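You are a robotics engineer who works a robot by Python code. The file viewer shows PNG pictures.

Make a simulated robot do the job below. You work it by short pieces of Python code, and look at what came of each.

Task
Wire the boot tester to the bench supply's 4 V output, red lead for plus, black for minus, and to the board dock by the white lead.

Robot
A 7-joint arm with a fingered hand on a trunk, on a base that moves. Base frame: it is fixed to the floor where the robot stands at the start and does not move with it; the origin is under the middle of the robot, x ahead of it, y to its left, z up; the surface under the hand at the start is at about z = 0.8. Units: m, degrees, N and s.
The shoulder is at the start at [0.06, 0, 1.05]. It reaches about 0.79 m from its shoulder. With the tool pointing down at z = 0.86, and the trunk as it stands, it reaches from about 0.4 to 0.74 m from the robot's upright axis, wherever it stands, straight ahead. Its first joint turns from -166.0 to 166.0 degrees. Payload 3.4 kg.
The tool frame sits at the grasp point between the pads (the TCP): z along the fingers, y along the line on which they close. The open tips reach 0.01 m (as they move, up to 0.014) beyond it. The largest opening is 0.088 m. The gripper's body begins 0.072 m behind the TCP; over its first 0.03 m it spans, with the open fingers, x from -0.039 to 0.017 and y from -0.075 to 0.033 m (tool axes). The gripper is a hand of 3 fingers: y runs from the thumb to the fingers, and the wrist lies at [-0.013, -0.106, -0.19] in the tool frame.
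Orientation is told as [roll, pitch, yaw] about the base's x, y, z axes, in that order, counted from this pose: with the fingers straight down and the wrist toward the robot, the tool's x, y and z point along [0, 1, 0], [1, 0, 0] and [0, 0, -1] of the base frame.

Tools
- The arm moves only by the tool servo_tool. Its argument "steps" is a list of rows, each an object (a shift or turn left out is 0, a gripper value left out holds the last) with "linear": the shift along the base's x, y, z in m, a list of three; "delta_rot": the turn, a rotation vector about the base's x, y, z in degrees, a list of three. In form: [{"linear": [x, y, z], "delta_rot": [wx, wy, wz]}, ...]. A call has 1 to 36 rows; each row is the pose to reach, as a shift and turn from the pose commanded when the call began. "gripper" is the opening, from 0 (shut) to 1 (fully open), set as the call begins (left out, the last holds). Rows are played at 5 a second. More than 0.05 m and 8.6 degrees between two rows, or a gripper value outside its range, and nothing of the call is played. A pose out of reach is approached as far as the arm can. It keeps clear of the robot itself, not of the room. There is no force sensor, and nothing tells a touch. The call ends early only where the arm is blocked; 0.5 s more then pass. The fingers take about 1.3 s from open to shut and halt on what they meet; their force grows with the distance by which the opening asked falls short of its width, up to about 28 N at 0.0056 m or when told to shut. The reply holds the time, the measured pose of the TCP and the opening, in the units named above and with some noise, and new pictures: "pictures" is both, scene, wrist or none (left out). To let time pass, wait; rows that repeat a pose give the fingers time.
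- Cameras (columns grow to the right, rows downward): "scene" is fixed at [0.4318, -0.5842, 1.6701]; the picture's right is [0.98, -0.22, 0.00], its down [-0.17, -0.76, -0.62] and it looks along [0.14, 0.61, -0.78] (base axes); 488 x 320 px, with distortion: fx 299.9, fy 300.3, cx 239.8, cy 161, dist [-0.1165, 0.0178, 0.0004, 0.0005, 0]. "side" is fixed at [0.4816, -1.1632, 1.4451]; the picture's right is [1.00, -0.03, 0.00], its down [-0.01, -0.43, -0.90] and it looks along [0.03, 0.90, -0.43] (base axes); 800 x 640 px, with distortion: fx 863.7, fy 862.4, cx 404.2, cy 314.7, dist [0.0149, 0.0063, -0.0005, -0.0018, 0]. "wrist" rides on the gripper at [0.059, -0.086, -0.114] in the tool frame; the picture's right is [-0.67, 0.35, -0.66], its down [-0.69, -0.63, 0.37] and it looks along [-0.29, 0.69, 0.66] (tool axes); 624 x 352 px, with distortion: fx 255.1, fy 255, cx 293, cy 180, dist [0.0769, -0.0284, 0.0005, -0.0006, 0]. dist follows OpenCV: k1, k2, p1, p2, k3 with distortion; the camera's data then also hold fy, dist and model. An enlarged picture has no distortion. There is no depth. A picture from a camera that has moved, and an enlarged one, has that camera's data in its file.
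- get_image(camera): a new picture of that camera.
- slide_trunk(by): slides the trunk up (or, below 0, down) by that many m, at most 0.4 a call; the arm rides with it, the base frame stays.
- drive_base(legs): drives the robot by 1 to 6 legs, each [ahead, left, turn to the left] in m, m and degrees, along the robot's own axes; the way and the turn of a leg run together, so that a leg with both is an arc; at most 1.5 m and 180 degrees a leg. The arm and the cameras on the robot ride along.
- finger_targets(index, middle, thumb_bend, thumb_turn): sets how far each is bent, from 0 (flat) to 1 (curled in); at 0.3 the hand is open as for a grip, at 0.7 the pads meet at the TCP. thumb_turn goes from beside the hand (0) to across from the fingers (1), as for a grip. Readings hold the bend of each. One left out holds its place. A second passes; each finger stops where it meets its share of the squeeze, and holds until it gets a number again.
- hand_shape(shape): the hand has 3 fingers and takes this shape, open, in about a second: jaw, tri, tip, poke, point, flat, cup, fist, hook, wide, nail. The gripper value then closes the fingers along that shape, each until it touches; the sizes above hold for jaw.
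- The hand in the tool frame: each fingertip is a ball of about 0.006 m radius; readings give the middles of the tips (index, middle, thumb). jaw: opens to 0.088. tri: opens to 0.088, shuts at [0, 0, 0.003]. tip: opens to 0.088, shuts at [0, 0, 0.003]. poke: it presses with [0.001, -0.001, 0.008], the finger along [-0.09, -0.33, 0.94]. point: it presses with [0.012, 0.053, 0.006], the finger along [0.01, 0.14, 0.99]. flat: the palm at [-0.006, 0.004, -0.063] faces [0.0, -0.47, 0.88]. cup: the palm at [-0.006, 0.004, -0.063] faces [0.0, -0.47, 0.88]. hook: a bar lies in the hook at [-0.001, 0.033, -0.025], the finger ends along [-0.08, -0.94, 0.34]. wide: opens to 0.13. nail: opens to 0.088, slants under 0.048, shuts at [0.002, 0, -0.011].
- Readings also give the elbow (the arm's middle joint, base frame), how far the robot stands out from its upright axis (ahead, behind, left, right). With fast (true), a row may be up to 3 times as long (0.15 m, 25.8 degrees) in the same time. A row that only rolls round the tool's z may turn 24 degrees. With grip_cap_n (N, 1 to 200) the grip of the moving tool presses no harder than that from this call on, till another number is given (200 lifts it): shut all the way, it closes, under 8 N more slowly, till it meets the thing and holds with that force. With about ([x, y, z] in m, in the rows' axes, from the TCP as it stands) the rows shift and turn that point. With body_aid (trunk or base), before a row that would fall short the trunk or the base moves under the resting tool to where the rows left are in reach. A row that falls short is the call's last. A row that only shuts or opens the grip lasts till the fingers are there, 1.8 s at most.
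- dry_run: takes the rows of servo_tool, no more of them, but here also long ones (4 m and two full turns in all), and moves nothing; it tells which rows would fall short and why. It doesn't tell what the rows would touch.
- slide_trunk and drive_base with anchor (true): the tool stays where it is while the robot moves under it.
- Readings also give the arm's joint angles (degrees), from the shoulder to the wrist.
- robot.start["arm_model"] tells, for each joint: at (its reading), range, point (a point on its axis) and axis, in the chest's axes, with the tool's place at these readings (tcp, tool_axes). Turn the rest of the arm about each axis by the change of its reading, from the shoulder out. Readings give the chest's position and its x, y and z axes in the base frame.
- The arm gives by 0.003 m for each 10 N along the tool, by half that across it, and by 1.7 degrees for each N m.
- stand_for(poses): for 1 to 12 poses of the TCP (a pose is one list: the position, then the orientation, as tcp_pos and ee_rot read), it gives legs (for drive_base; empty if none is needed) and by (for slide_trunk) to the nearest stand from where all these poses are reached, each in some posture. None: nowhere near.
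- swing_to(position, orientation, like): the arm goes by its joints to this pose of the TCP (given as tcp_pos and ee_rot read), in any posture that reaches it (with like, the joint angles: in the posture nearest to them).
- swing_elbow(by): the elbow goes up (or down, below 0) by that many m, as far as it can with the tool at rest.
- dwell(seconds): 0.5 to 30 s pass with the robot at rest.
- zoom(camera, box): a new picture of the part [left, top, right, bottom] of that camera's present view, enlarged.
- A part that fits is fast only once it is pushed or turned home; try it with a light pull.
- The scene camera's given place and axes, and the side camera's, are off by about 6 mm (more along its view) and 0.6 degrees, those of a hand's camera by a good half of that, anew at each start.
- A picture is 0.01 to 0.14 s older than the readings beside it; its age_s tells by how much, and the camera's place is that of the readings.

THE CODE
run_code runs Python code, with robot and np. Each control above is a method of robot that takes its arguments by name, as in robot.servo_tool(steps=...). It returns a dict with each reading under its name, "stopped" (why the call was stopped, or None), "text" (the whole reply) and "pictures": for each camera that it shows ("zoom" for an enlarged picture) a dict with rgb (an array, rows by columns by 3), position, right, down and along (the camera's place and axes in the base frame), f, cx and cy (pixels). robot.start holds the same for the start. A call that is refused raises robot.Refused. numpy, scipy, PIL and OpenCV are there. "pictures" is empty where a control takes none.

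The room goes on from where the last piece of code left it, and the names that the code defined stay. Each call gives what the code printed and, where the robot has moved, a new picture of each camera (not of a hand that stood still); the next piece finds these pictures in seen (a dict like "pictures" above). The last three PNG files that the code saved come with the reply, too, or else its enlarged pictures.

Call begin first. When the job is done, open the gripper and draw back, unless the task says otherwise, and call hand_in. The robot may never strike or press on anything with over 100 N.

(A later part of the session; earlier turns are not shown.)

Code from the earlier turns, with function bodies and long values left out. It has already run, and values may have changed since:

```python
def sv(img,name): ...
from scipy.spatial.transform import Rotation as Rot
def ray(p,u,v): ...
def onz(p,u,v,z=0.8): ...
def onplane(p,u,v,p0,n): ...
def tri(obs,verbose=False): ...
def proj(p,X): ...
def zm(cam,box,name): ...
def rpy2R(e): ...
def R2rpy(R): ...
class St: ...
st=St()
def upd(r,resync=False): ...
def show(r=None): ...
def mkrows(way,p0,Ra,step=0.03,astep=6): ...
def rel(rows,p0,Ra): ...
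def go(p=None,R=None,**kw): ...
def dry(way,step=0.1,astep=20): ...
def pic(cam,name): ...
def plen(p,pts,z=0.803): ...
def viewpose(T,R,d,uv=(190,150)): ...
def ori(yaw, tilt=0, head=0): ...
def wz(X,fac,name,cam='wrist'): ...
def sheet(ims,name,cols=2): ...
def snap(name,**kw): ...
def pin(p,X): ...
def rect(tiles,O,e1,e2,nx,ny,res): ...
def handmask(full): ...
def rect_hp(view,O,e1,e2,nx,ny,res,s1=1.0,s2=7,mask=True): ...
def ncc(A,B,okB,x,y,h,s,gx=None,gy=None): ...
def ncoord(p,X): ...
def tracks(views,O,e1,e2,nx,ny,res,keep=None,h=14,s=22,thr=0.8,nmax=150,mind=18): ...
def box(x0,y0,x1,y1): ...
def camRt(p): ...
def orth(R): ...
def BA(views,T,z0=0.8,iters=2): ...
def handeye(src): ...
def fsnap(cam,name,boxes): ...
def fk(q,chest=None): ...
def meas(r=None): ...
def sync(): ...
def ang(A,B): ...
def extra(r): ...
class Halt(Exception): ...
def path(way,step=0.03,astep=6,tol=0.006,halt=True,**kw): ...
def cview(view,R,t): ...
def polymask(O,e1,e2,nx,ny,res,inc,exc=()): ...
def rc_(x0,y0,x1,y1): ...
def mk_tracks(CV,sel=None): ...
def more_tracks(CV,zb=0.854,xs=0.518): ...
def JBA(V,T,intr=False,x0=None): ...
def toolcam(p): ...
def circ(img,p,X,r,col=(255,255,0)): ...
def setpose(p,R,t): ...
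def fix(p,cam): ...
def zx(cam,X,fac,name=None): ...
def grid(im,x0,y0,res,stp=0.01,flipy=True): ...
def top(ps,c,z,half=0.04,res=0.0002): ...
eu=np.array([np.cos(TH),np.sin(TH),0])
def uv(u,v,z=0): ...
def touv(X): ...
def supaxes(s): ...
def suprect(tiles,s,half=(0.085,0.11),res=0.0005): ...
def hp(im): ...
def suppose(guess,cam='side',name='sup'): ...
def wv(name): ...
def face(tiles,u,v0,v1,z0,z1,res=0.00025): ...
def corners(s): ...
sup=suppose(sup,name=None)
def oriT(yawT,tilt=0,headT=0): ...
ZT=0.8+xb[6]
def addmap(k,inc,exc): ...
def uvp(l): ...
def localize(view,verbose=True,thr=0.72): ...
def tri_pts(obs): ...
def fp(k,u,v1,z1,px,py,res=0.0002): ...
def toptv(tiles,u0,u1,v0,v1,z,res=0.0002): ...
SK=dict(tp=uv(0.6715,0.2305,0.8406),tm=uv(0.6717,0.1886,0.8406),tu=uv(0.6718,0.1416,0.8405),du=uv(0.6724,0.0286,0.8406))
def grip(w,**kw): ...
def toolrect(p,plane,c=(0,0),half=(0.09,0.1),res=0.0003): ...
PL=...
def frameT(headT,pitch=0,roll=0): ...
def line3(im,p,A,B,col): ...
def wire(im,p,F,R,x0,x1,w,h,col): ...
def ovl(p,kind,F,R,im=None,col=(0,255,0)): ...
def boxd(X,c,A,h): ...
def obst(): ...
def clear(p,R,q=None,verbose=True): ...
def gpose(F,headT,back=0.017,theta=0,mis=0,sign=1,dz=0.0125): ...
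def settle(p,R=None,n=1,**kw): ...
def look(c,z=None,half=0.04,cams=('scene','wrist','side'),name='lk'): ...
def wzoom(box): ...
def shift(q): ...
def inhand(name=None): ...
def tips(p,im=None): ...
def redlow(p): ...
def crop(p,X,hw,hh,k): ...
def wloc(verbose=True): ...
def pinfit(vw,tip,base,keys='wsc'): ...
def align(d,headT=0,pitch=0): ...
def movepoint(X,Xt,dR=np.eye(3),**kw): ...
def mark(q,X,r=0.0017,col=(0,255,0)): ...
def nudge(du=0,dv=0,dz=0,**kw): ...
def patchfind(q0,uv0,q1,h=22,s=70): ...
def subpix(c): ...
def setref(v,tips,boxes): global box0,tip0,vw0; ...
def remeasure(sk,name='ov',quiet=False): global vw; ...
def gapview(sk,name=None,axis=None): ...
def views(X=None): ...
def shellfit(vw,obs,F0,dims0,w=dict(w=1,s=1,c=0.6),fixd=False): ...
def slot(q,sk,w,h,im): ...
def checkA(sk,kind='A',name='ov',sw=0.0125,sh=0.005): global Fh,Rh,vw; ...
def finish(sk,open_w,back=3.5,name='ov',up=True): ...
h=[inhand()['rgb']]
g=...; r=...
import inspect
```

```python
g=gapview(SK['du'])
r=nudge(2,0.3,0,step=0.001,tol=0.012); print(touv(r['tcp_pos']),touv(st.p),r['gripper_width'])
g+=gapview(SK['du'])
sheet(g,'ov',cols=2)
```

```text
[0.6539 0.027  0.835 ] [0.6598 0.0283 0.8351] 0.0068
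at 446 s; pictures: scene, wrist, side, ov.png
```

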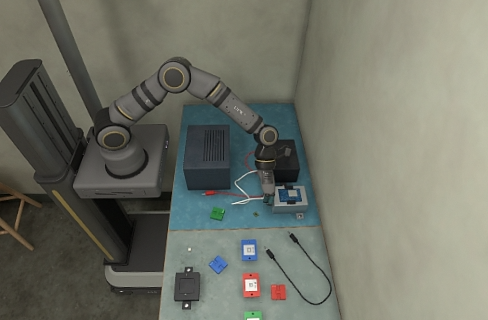

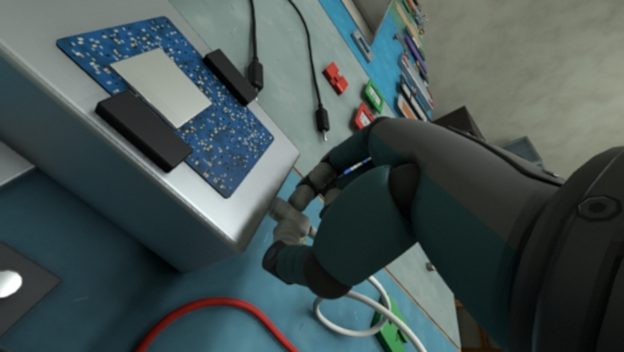

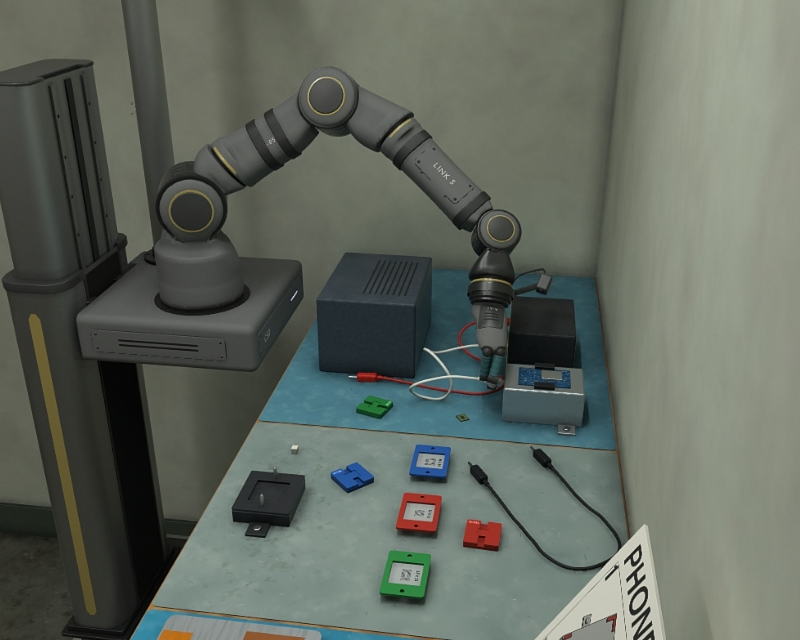

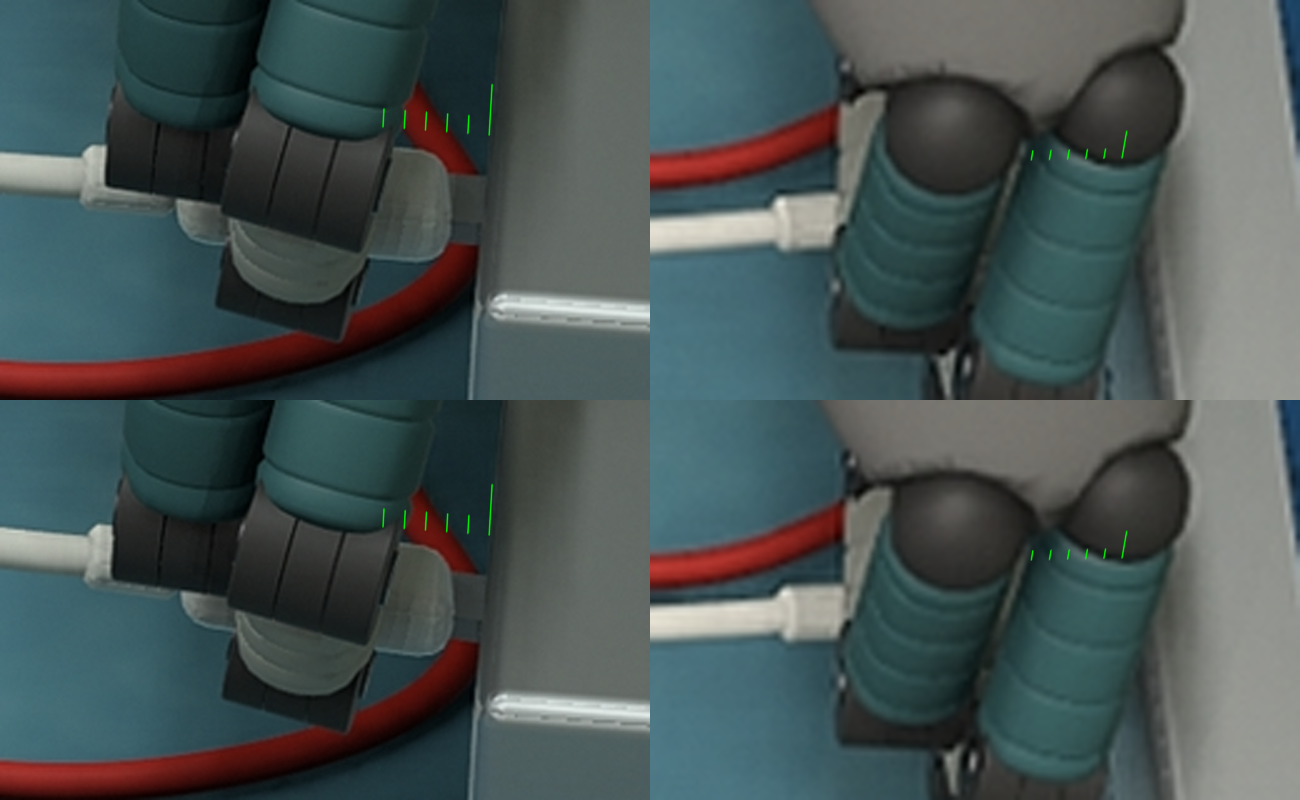

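```python
print(PL)
sk=SK['du']
def ovviews(sk,kind,gap,name='ov',Rm=None):
    X=sk-0.016*eu
    vw=dict(w=crop(zx('wrist',X,5),X,240,160,1.25),s=crop(zx('side',X,6),X,120,80,2.5),c=crop(zx('scene',X,6),X,60,40,5))
    R=frameT(0.25) if Rm is None else Rm
    ims=[]
    for k in 'wsc':
        im=ovl(vw[k],kind,sk-gap*R[:,0],R)
        line3(im,vw[k],sk-0.06*R[:,0],sk-0.025*R[:,0],(255,0,255))
        ims.append(im)
    sheet([vw[k]['rgb'] for k in 'wsc']+ims,name,cols=3)
    return vw
vw=ovviews(sk,'C',0.003)
```

```text
{'ban': {'L': 0.03, 'W': 0.011, 'H': 0.011, 'l': 0.014, 'w': 0.004, 'h': 0.004}, 'A': {'L': 0.03, 'W': 0.016, 'H': 0.008, 'l': 0.0092, 'w': np.float64(0.011750355095642085), 'h': np.float64(0.004504487327059632)}, 'C': {'L': 0.026, 'W': 0.0125, 'H': 0.007, 'l': 0.0068, 'w': np.float64(0.00782085616229148), 'h': np.float64(0.002721357482975636)}}
at 446 s; pictures: ov.png
```

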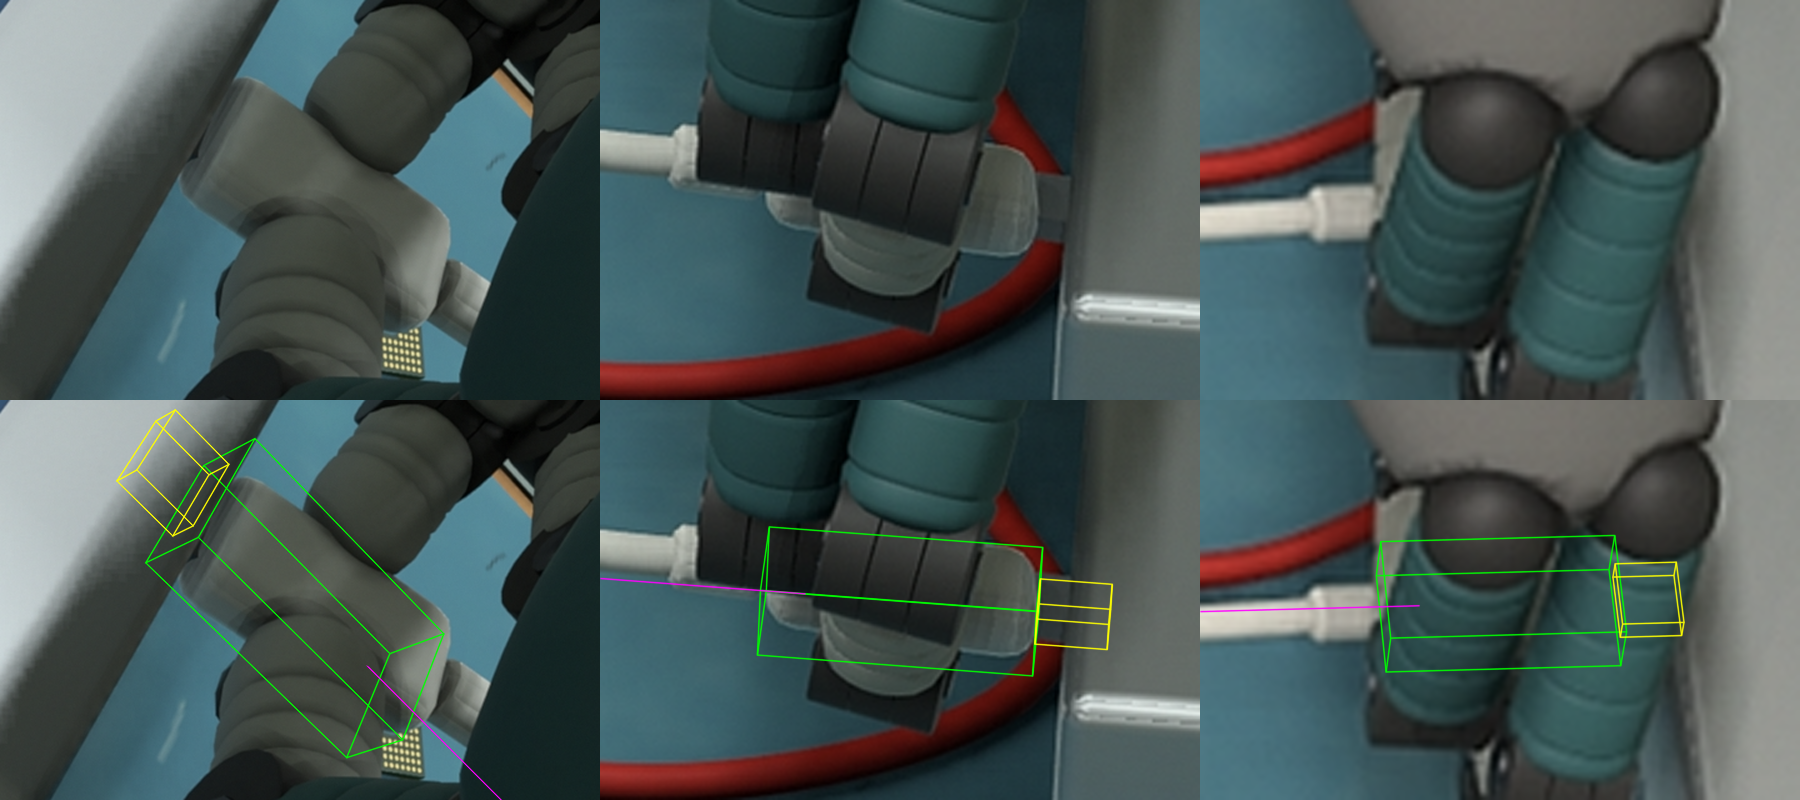

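```python
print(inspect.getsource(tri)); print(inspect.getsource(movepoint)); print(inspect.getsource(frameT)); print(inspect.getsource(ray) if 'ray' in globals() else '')
def imgang(p,A,B):
    a,b=proj(p,[A,B]); d=b-a; return np.degrees(np.arctan2(d[1],d[0]))
for hd,pt in [(0,0),(5,0),(0,5),(0,-5),(5,-5),(8,-8)]:
    d=frameT(0.25+hd,pt)[:,0]
    print(hd,pt,d.round(3),[round(imgang(vw[k],sk-0.003*d,sk-0.035*d),1) for k in 'wsc'],[proj(vw[k],sk-0.037*d)[0].round() for k in 'sc'])
```

```text
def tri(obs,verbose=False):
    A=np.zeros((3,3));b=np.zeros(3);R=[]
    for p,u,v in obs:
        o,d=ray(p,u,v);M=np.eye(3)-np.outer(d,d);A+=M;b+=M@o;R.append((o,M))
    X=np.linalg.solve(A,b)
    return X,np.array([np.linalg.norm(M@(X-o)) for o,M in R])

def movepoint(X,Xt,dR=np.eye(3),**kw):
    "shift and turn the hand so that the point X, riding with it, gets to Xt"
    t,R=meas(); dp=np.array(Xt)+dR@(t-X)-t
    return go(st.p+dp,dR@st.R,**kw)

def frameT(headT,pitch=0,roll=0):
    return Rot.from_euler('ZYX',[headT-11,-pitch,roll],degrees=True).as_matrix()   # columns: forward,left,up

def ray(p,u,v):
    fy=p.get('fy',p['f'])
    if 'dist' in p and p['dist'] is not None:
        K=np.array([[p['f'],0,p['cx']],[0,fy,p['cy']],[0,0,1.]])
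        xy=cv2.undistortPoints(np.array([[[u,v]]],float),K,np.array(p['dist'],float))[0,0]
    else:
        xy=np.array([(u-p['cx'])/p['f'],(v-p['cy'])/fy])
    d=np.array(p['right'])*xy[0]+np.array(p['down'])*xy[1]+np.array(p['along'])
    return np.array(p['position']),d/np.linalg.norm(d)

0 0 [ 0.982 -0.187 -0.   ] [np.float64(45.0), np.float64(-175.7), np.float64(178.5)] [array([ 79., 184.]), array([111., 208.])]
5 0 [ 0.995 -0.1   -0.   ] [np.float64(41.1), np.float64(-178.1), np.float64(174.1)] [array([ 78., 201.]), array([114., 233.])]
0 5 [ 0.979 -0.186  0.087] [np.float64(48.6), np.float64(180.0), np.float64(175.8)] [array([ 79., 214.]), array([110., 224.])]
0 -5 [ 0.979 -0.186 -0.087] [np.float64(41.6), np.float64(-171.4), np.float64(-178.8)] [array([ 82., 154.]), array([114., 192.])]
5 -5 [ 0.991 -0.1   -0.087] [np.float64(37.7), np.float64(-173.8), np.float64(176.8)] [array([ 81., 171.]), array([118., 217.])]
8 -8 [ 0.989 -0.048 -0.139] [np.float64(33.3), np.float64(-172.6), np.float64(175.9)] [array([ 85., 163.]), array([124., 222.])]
at 446 s; pictures: none, as the robot has not moved
```

```python
r=nudge(-5,0,0,step=0.001,tol=0.012); print(touv(r['tcp_pos']),touv(st.p),r['gripper_width'],r['ee_rot'])
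vw=ovviews(sk,'C',0.0035)
```

```text
[0.6524 0.0253 0.8357] [0.6548 0.0283 0.8351] 0.0068 [-1.4, -2.1, -100.5]
at 448 s; pictures: scene, wrist, side, ov.png
```

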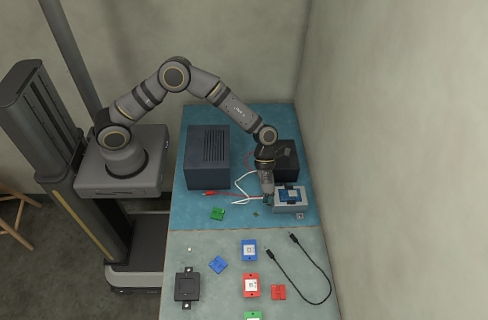

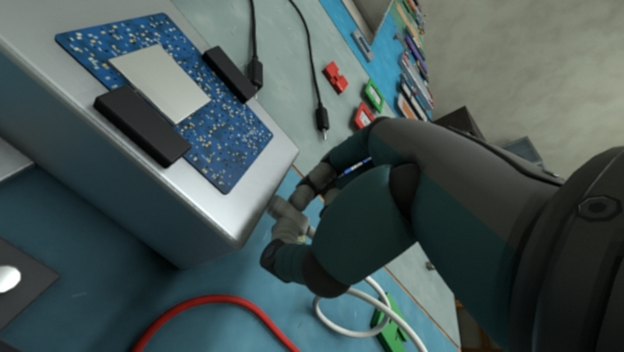

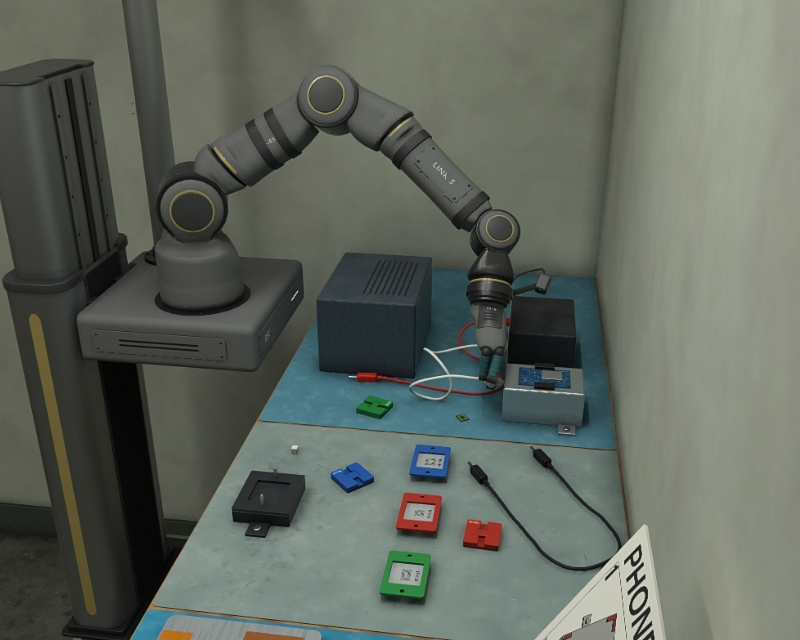

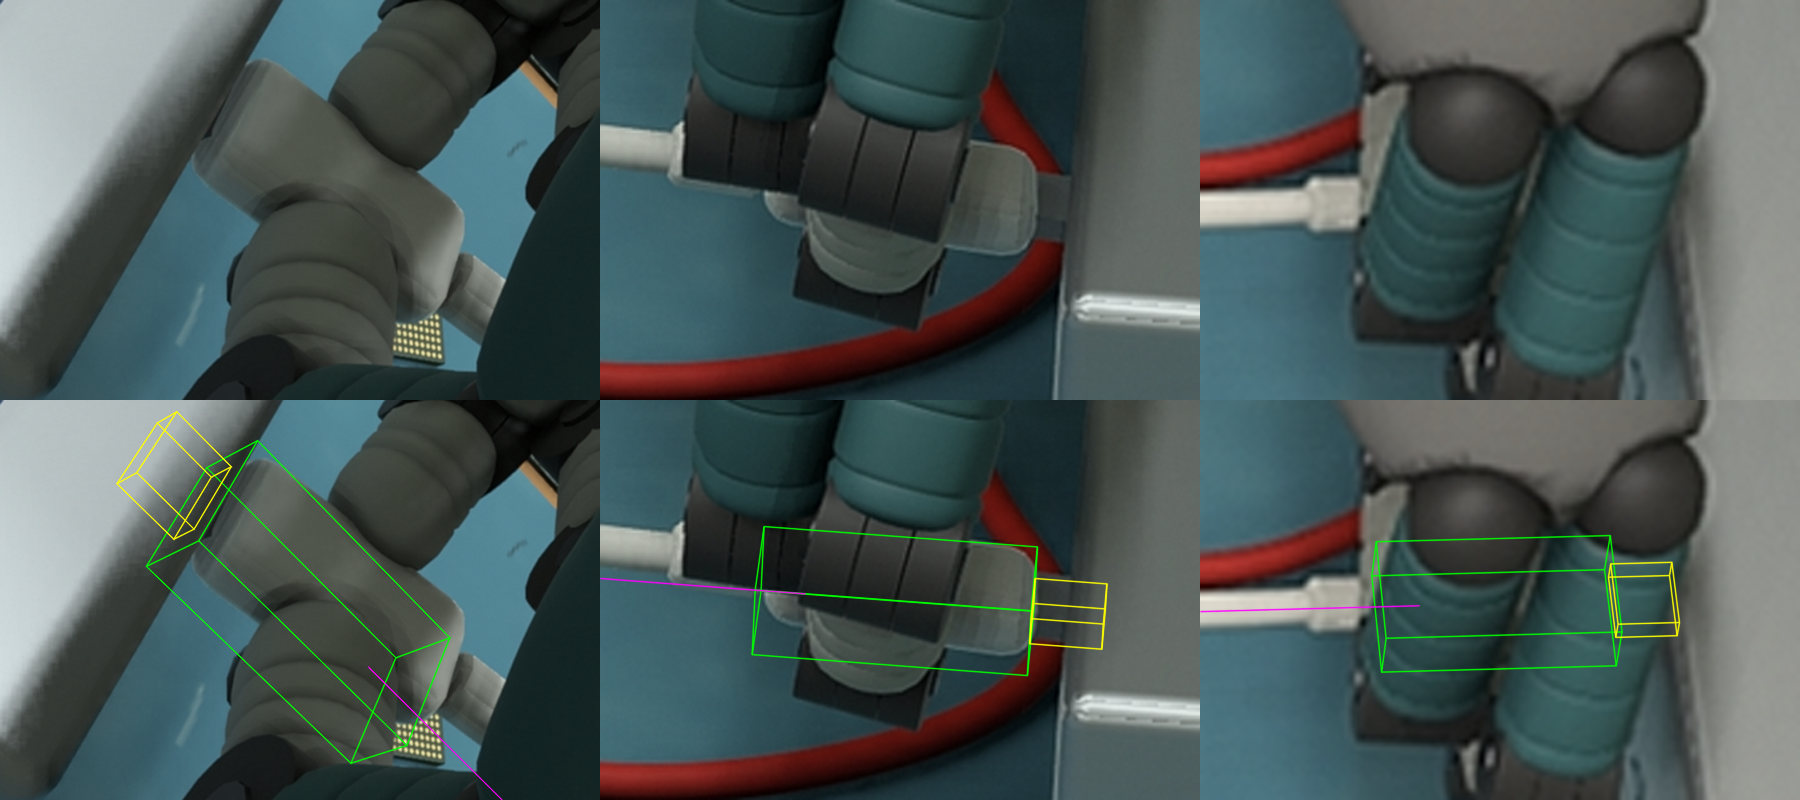

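```python
def dRrot(dhead,dpitch,h0=0.25):
    # turn by dhead about z and nose-up by dpitch about the axis across heading h0
    left=frameT(h0)[:,1]
    return Rot.from_rotvec(np.radians(dhead)*np.array([0,0,1.])).as_matrix()@Rot.from_rotvec(-np.radians(dpitch)*left).as_matrix()
X=sk+0.001*eu
movepoint(X,X-0.001*eu,dRrot(-3,5),step=0.002,astep=1.5,tol=0.012); r=upd(robot.dwell(seconds=0.5)); print(touv(r['tcp_pos']),touv(st.p),r['gripper_width'],r['ee_rot'])
vw=ovviews(sk,'C',0.0035)
```

```text
[0.6512 0.0272 0.8339] [0.6541 0.0294 0.8333] 0.0069 [3.4, -2.2, -103.5]
at 450 s; pictures: scene, wrist, side, ov.png
```

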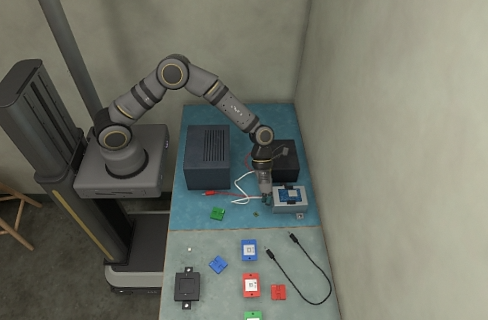

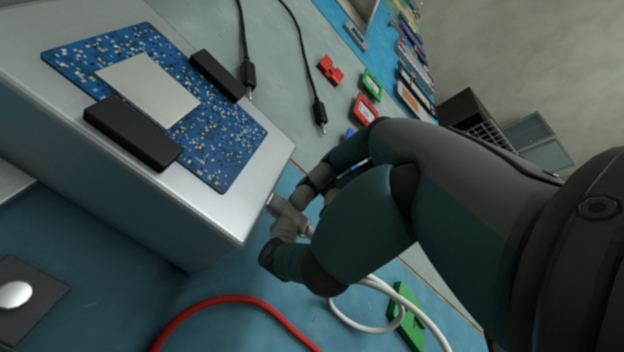

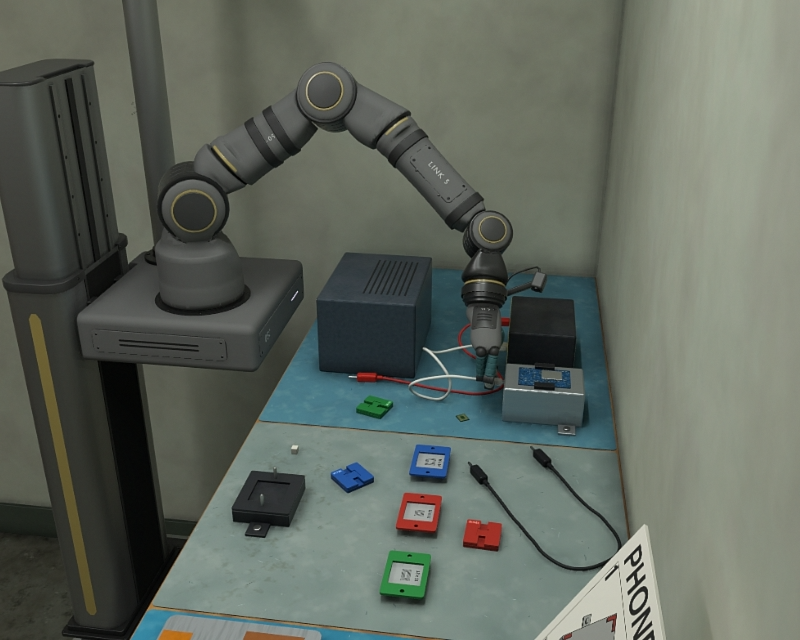

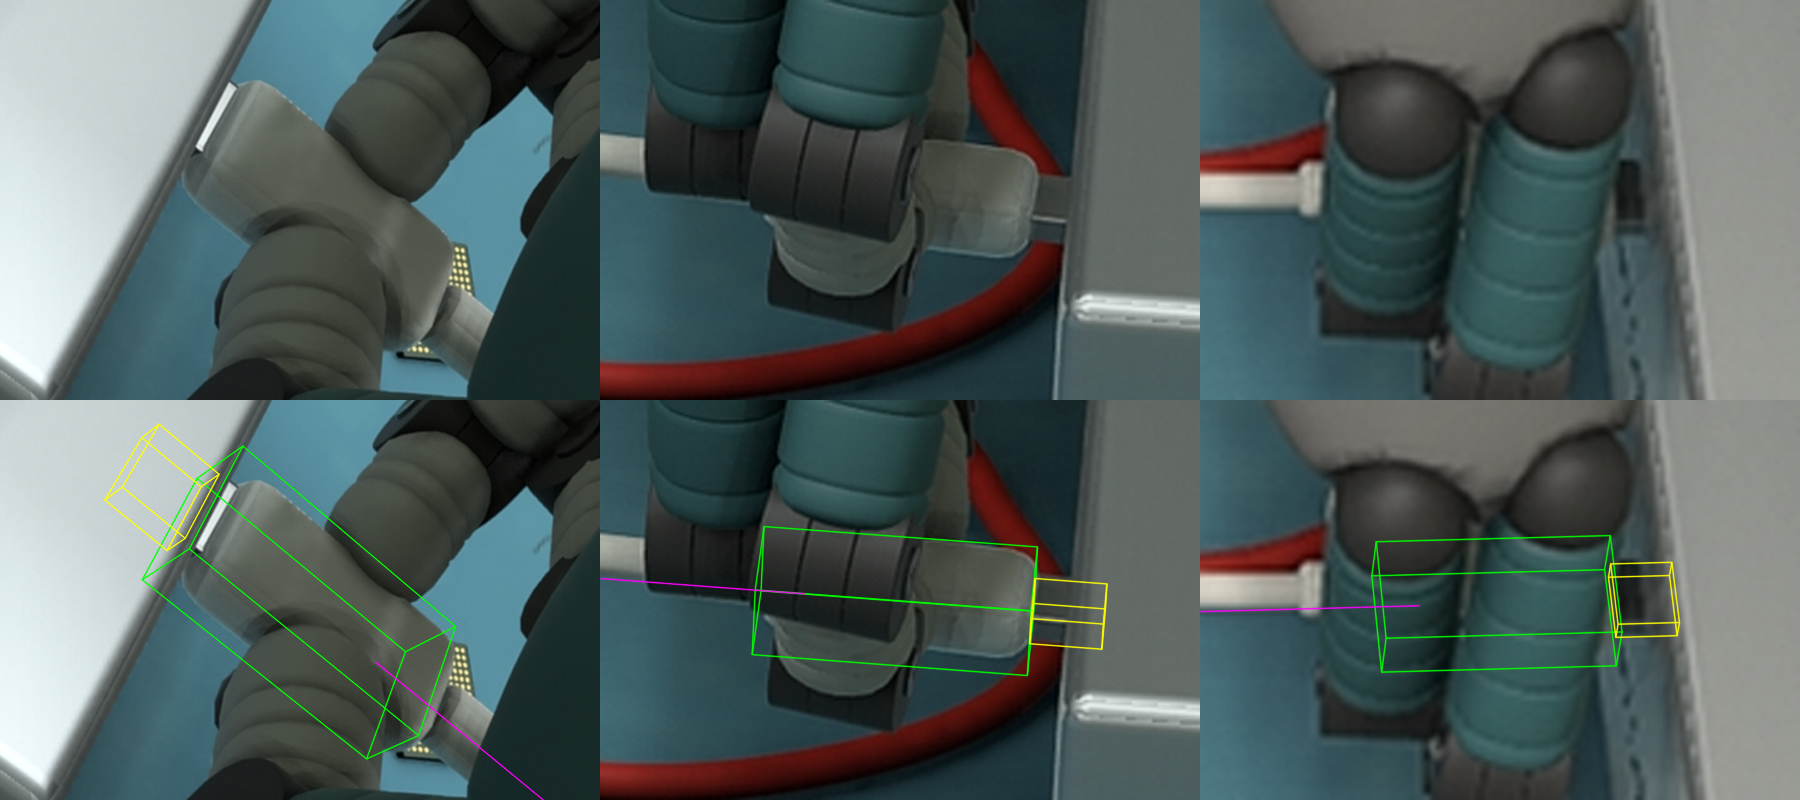

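```python
movepoint(X,X,dRrot(0.5,2.5),step=0.002,astep=1.5,tol=0.012)
r=grip(0.0,grip_cap_n=17); r=upd(robot.dwell(seconds=0.5))
g=gapview(sk)
r=nudge(2.5,-0.3,-0.3,step=0.001,tol=0.012); print(touv(r['tcp_pos']),touv(st.p),r['gripper_width']); g+=gapview(sk)
r=nudge(2,0,-0.2,step=0.001,tol=0.012); print(touv(r['tcp_pos']),touv(st.p),r['gripper_width']); g+=gapview(sk)
sheet(g,'ov',cols=2)
```

```text
[0.6534 0.0279 0.8316] [0.6569 0.0289 0.832 ] 0.0068
[0.656  0.0274 0.8316] [0.6589 0.0289 0.8318] 0.0068
at 454 s; pictures: scene, wrist, side, ov.png
```

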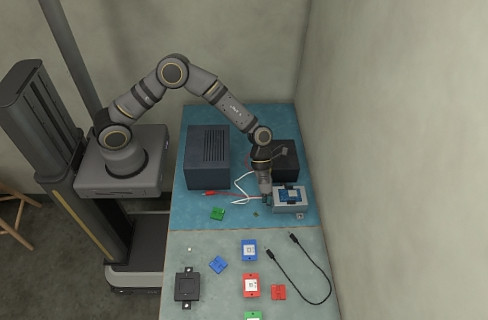

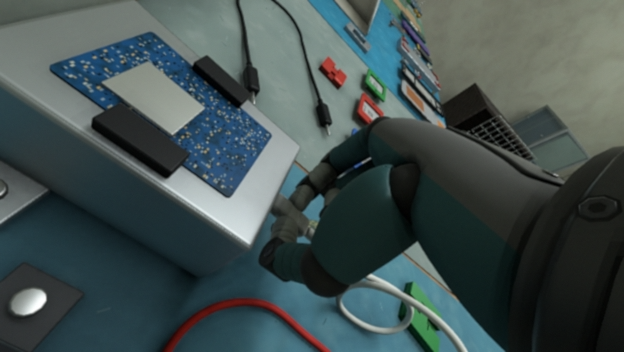

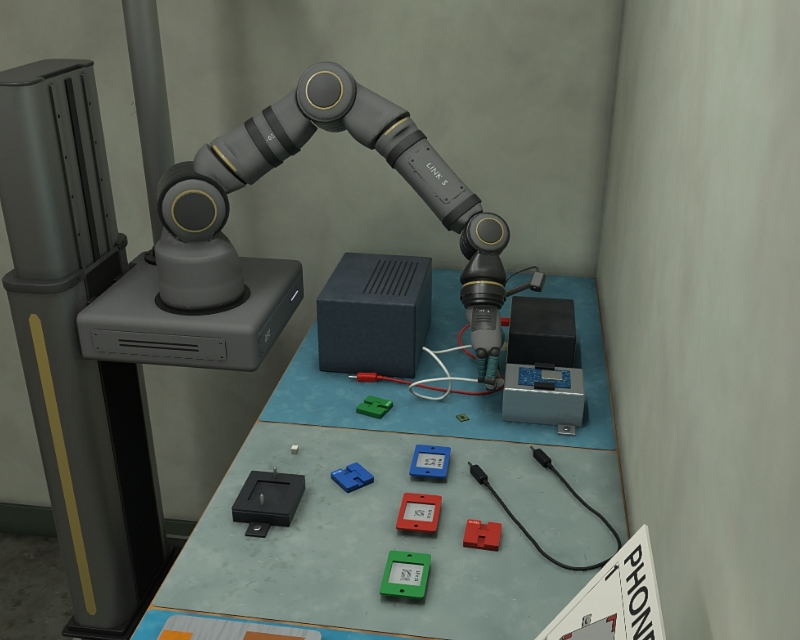

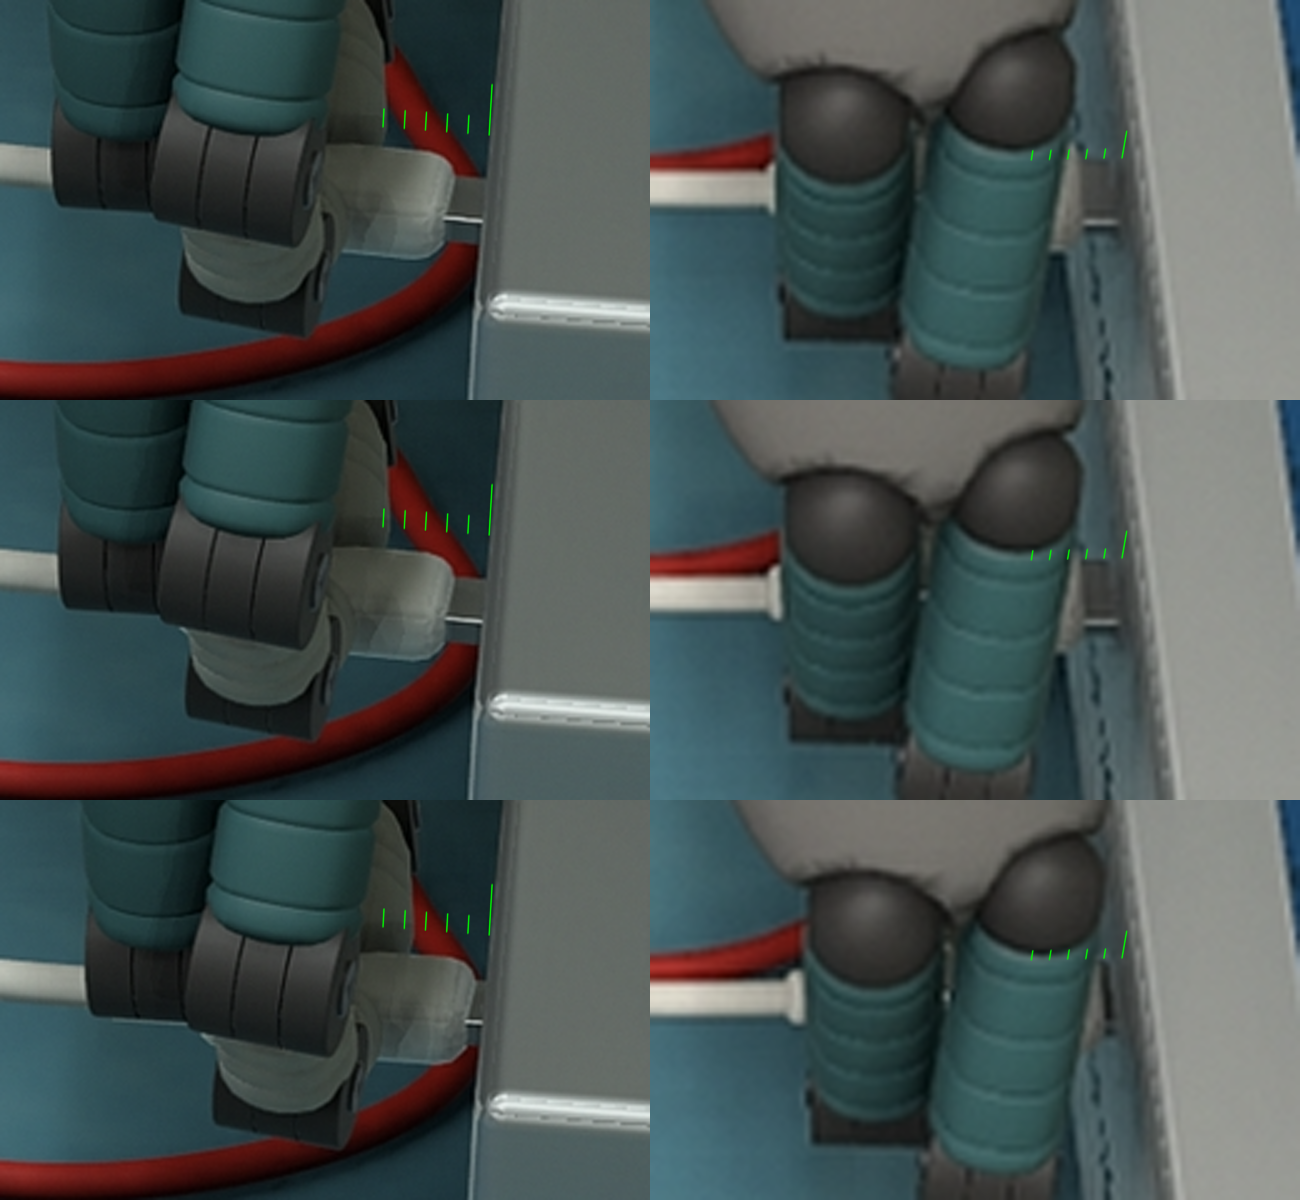

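```python
r=nudge(1.5,0,0,step=0.001,tol=0.012); print(touv(r['tcp_pos']),touv(st.p),r['gripper_width']); g=gapview(sk)
r=nudge(1.5,0,0,step=0.001,tol=0.012); print(touv(r['tcp_pos']),touv(st.p),r['gripper_width']); g+=gapview(sk)
sheet(g,'ov',cols=2)
```

```text
[0.6578 0.0278 0.8316] [0.6604 0.0289 0.8318] 0.0067
[0.6578 0.0268 0.8317] [0.6619 0.0289 0.8318] 0.0067
at 457 s; pictures: scene, wrist, side, ov.png
```

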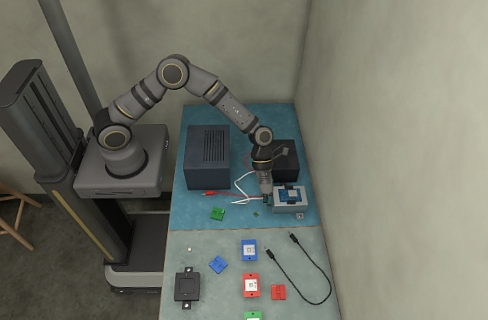

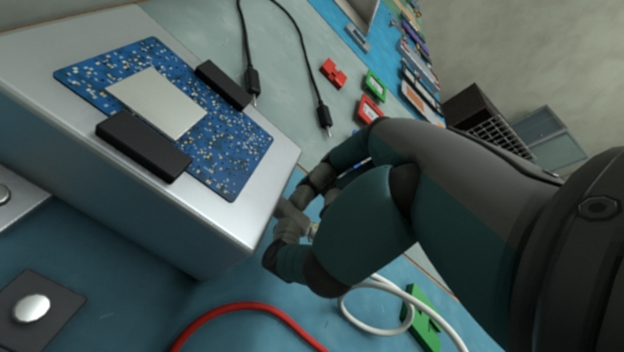

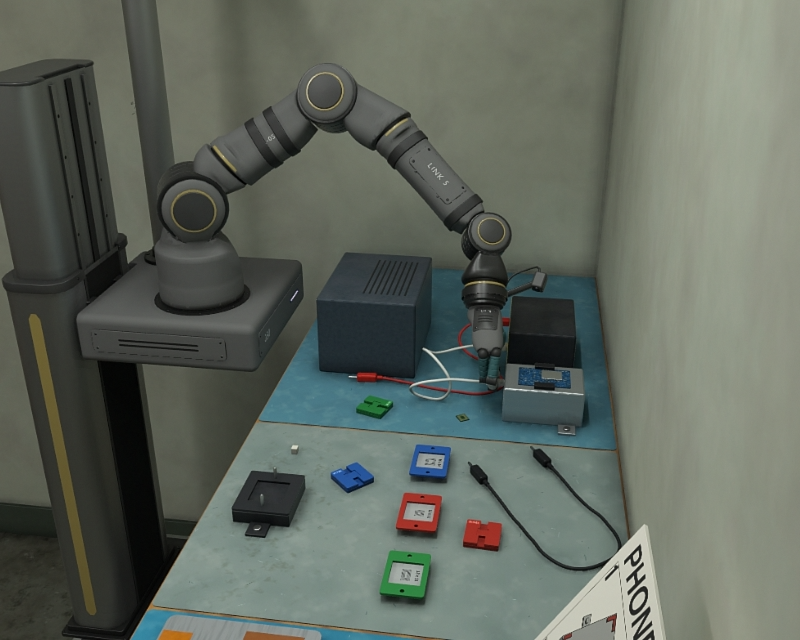

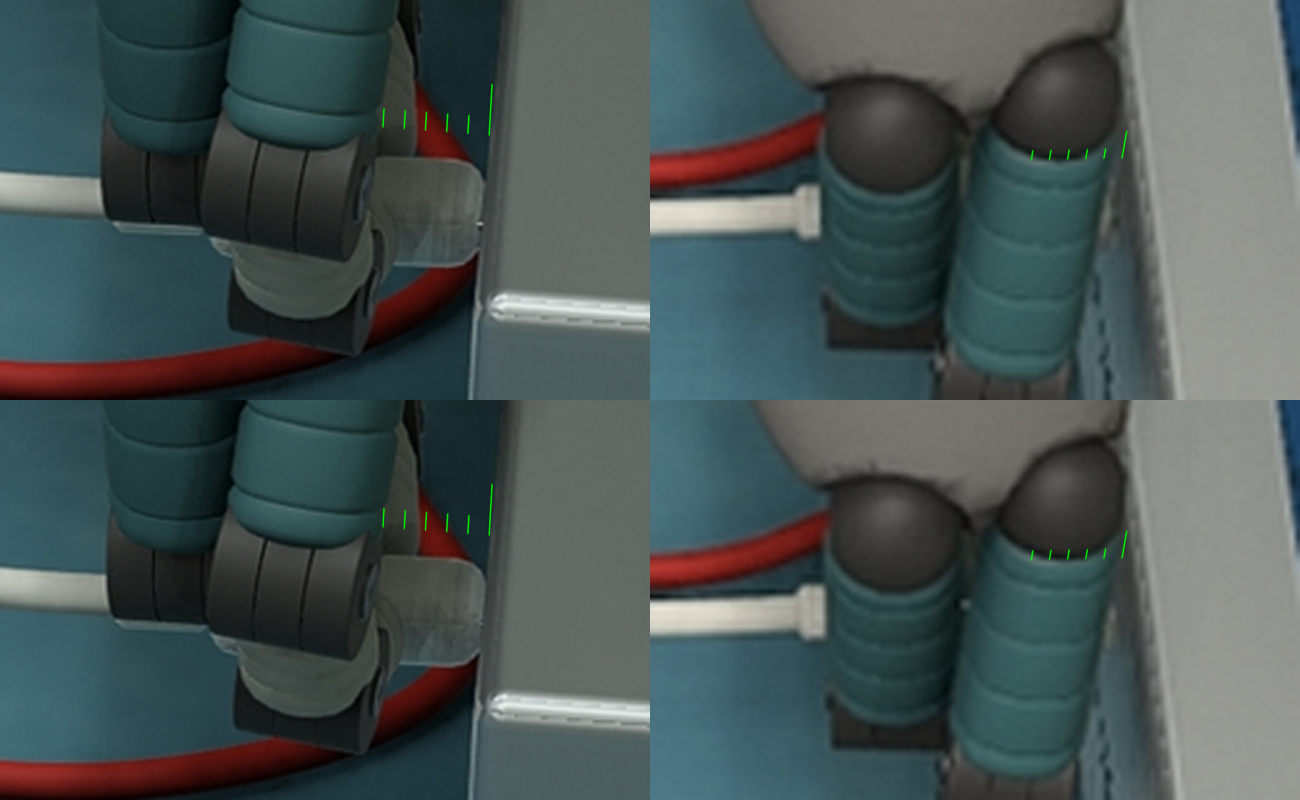

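```python
finish(SK['du'],0.030,back=3.8)
show()
```

```text
[0.6599 0.0275 0.8332] [0.6631 0.0289 0.8318]
[0.6563 0.0292 0.8323] [0.6563 0.0289 0.8318] 0.0082
t 466.4 tcp [0.6258, -0.0931, 0.9211] rot [5.9, -2.2, -103.5] w 0.0308 stopped None 
  q [-28.4, 33.2, -38.5, 98.3, -25.0, 50.6, 105.8] elbow [0.3745, 0.1489, 1.2458] trunk [-0.517, 0.073] base [0.1556, 0.1362, -10.9]
at 466 s; pictures: scene, wrist, side, ov.png
```

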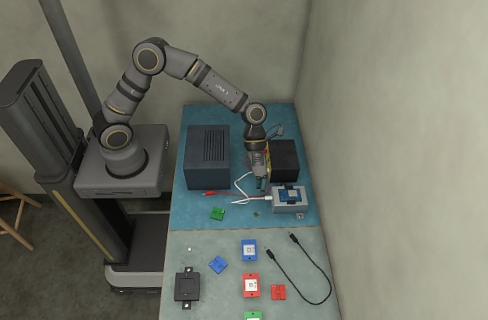

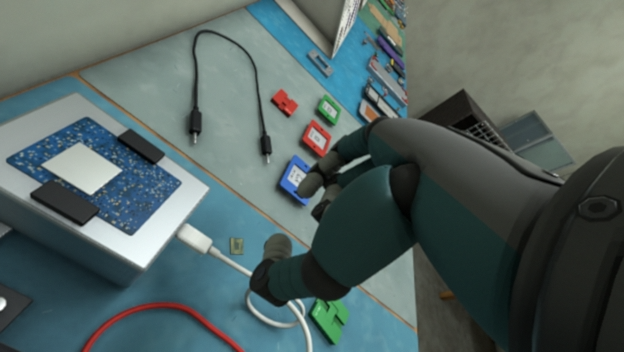

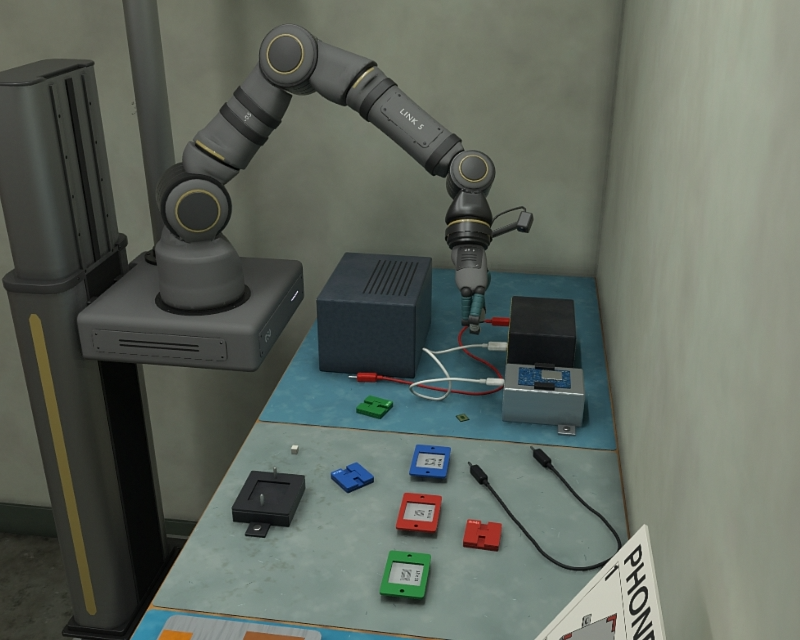

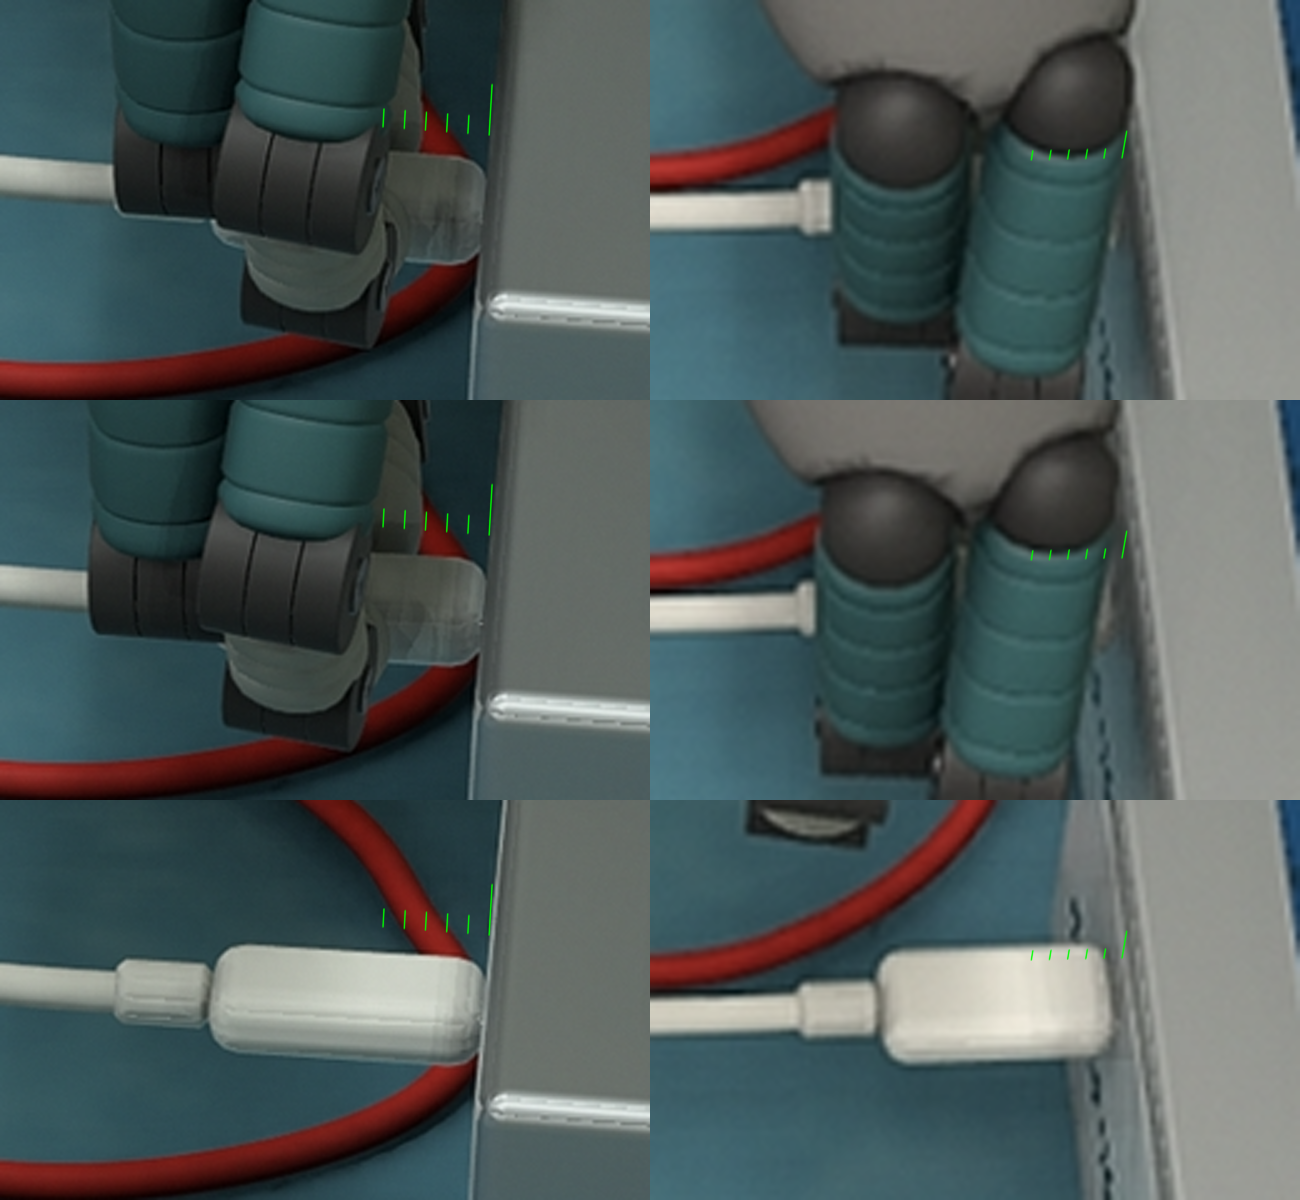

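```python
a=zx('scene',uv(0.60,0.10,ZT),3,'ovw'); b=zx('side',uv(0.60,0.12,ZT),2.6,'ovs')
c=zx('scene',uv(0.70,-0.17,ZT),2.6)
im1=toptv([a],0.40,0.76,-0.05,0.32,ZT+0.003,0.0006); im2=toptv([c],0.53,0.85,-0.37,-0.02,ZT+0.004,0.0006)
sheet([im1,im2],'top',cols=2)
print(touv([0.691,-0.222,0]),touv([0.6055,-0.255,0]),touv([0.72,-0.45,0]))
```

```text
[ 0.7207 -0.0861  0.    ] [ 0.643  -0.1348  0.    ] [ 0.7926 -0.3043  0.    ]
at 466 s; pictures: ovw.png, ovs.png, top.png
```

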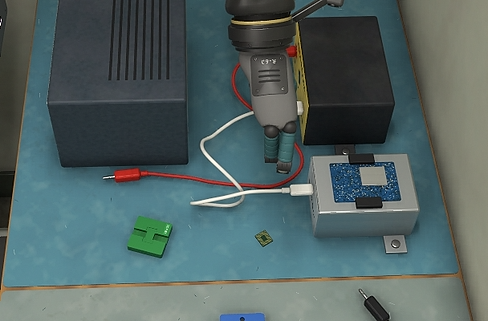

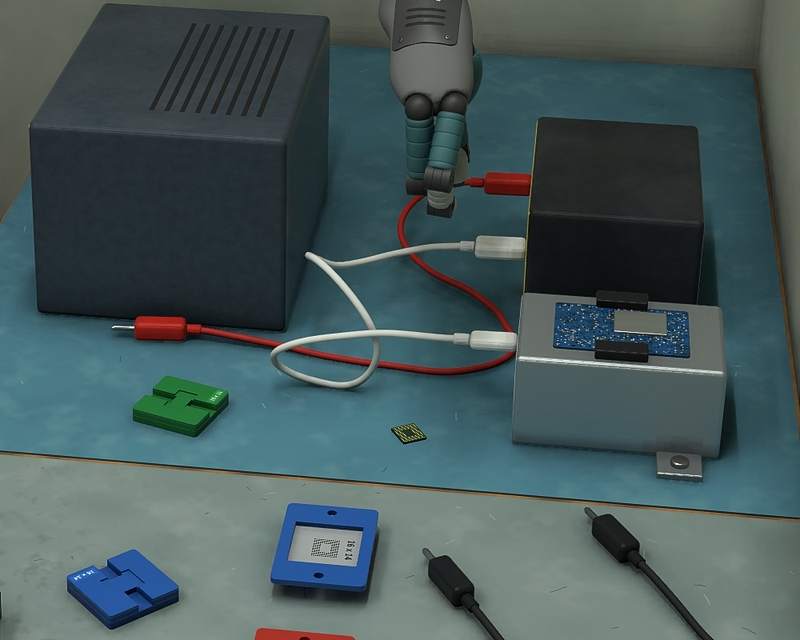

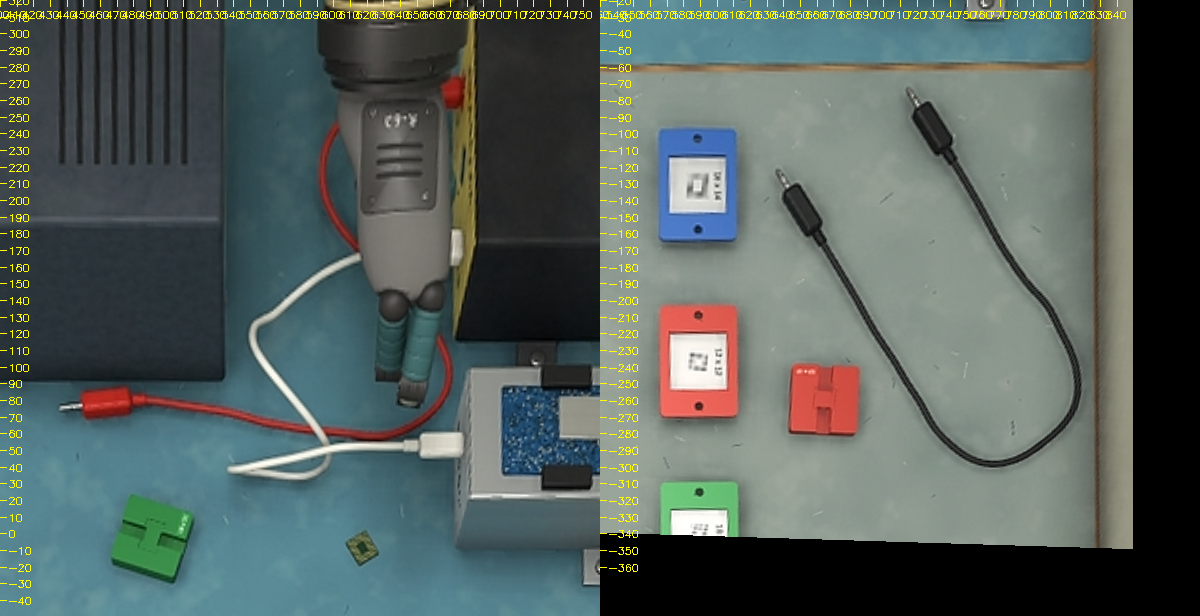

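```python
go(uv(0.62,0.03,1.0),oriT(-90))
r=upd(robot.hand_shape(shape='hook')); r=upd(robot.finger_targets(index=0.385,middle=0.385)); print(r['fingertips'])
sup=suppose(sup); print(sup,[touv(c).round(4) for c in corners(sup)])
dry([(uv(0.459,0.08,1.0),oriT(-90)),(uv(0.459,0.08,0.90),oriT(-90)),(uv(0.459,0.25,0.90),oriT(-90))])
```

```text
[[0.0055, 0.0167, -0.0086], [-0.0093, 0.0317, -0.0012], [0.0418, 0.0404, -0.0349]]
supply [  0.487    0.0995 -11.    ] score 0.97 moved 0.105 turned -13.0
[  0.487    0.0995 -11.    ] [array([0.3841, 0.0906, 0.    ]), array([0.5341, 0.0906, 0.    ]), array([0.5341, 0.2906, 0.    ]), array([0.3841, 0.2906, 0.    ])]
every row is in reach
fingertips at the last pose, as now bent (base frame): [[0.499, 0.139, 0.907], [0.483, 0.127, 0.9], [0.531, 0.109, 0.934]]
at 471 s; pictures: scene, wrist, side, sup.png
```

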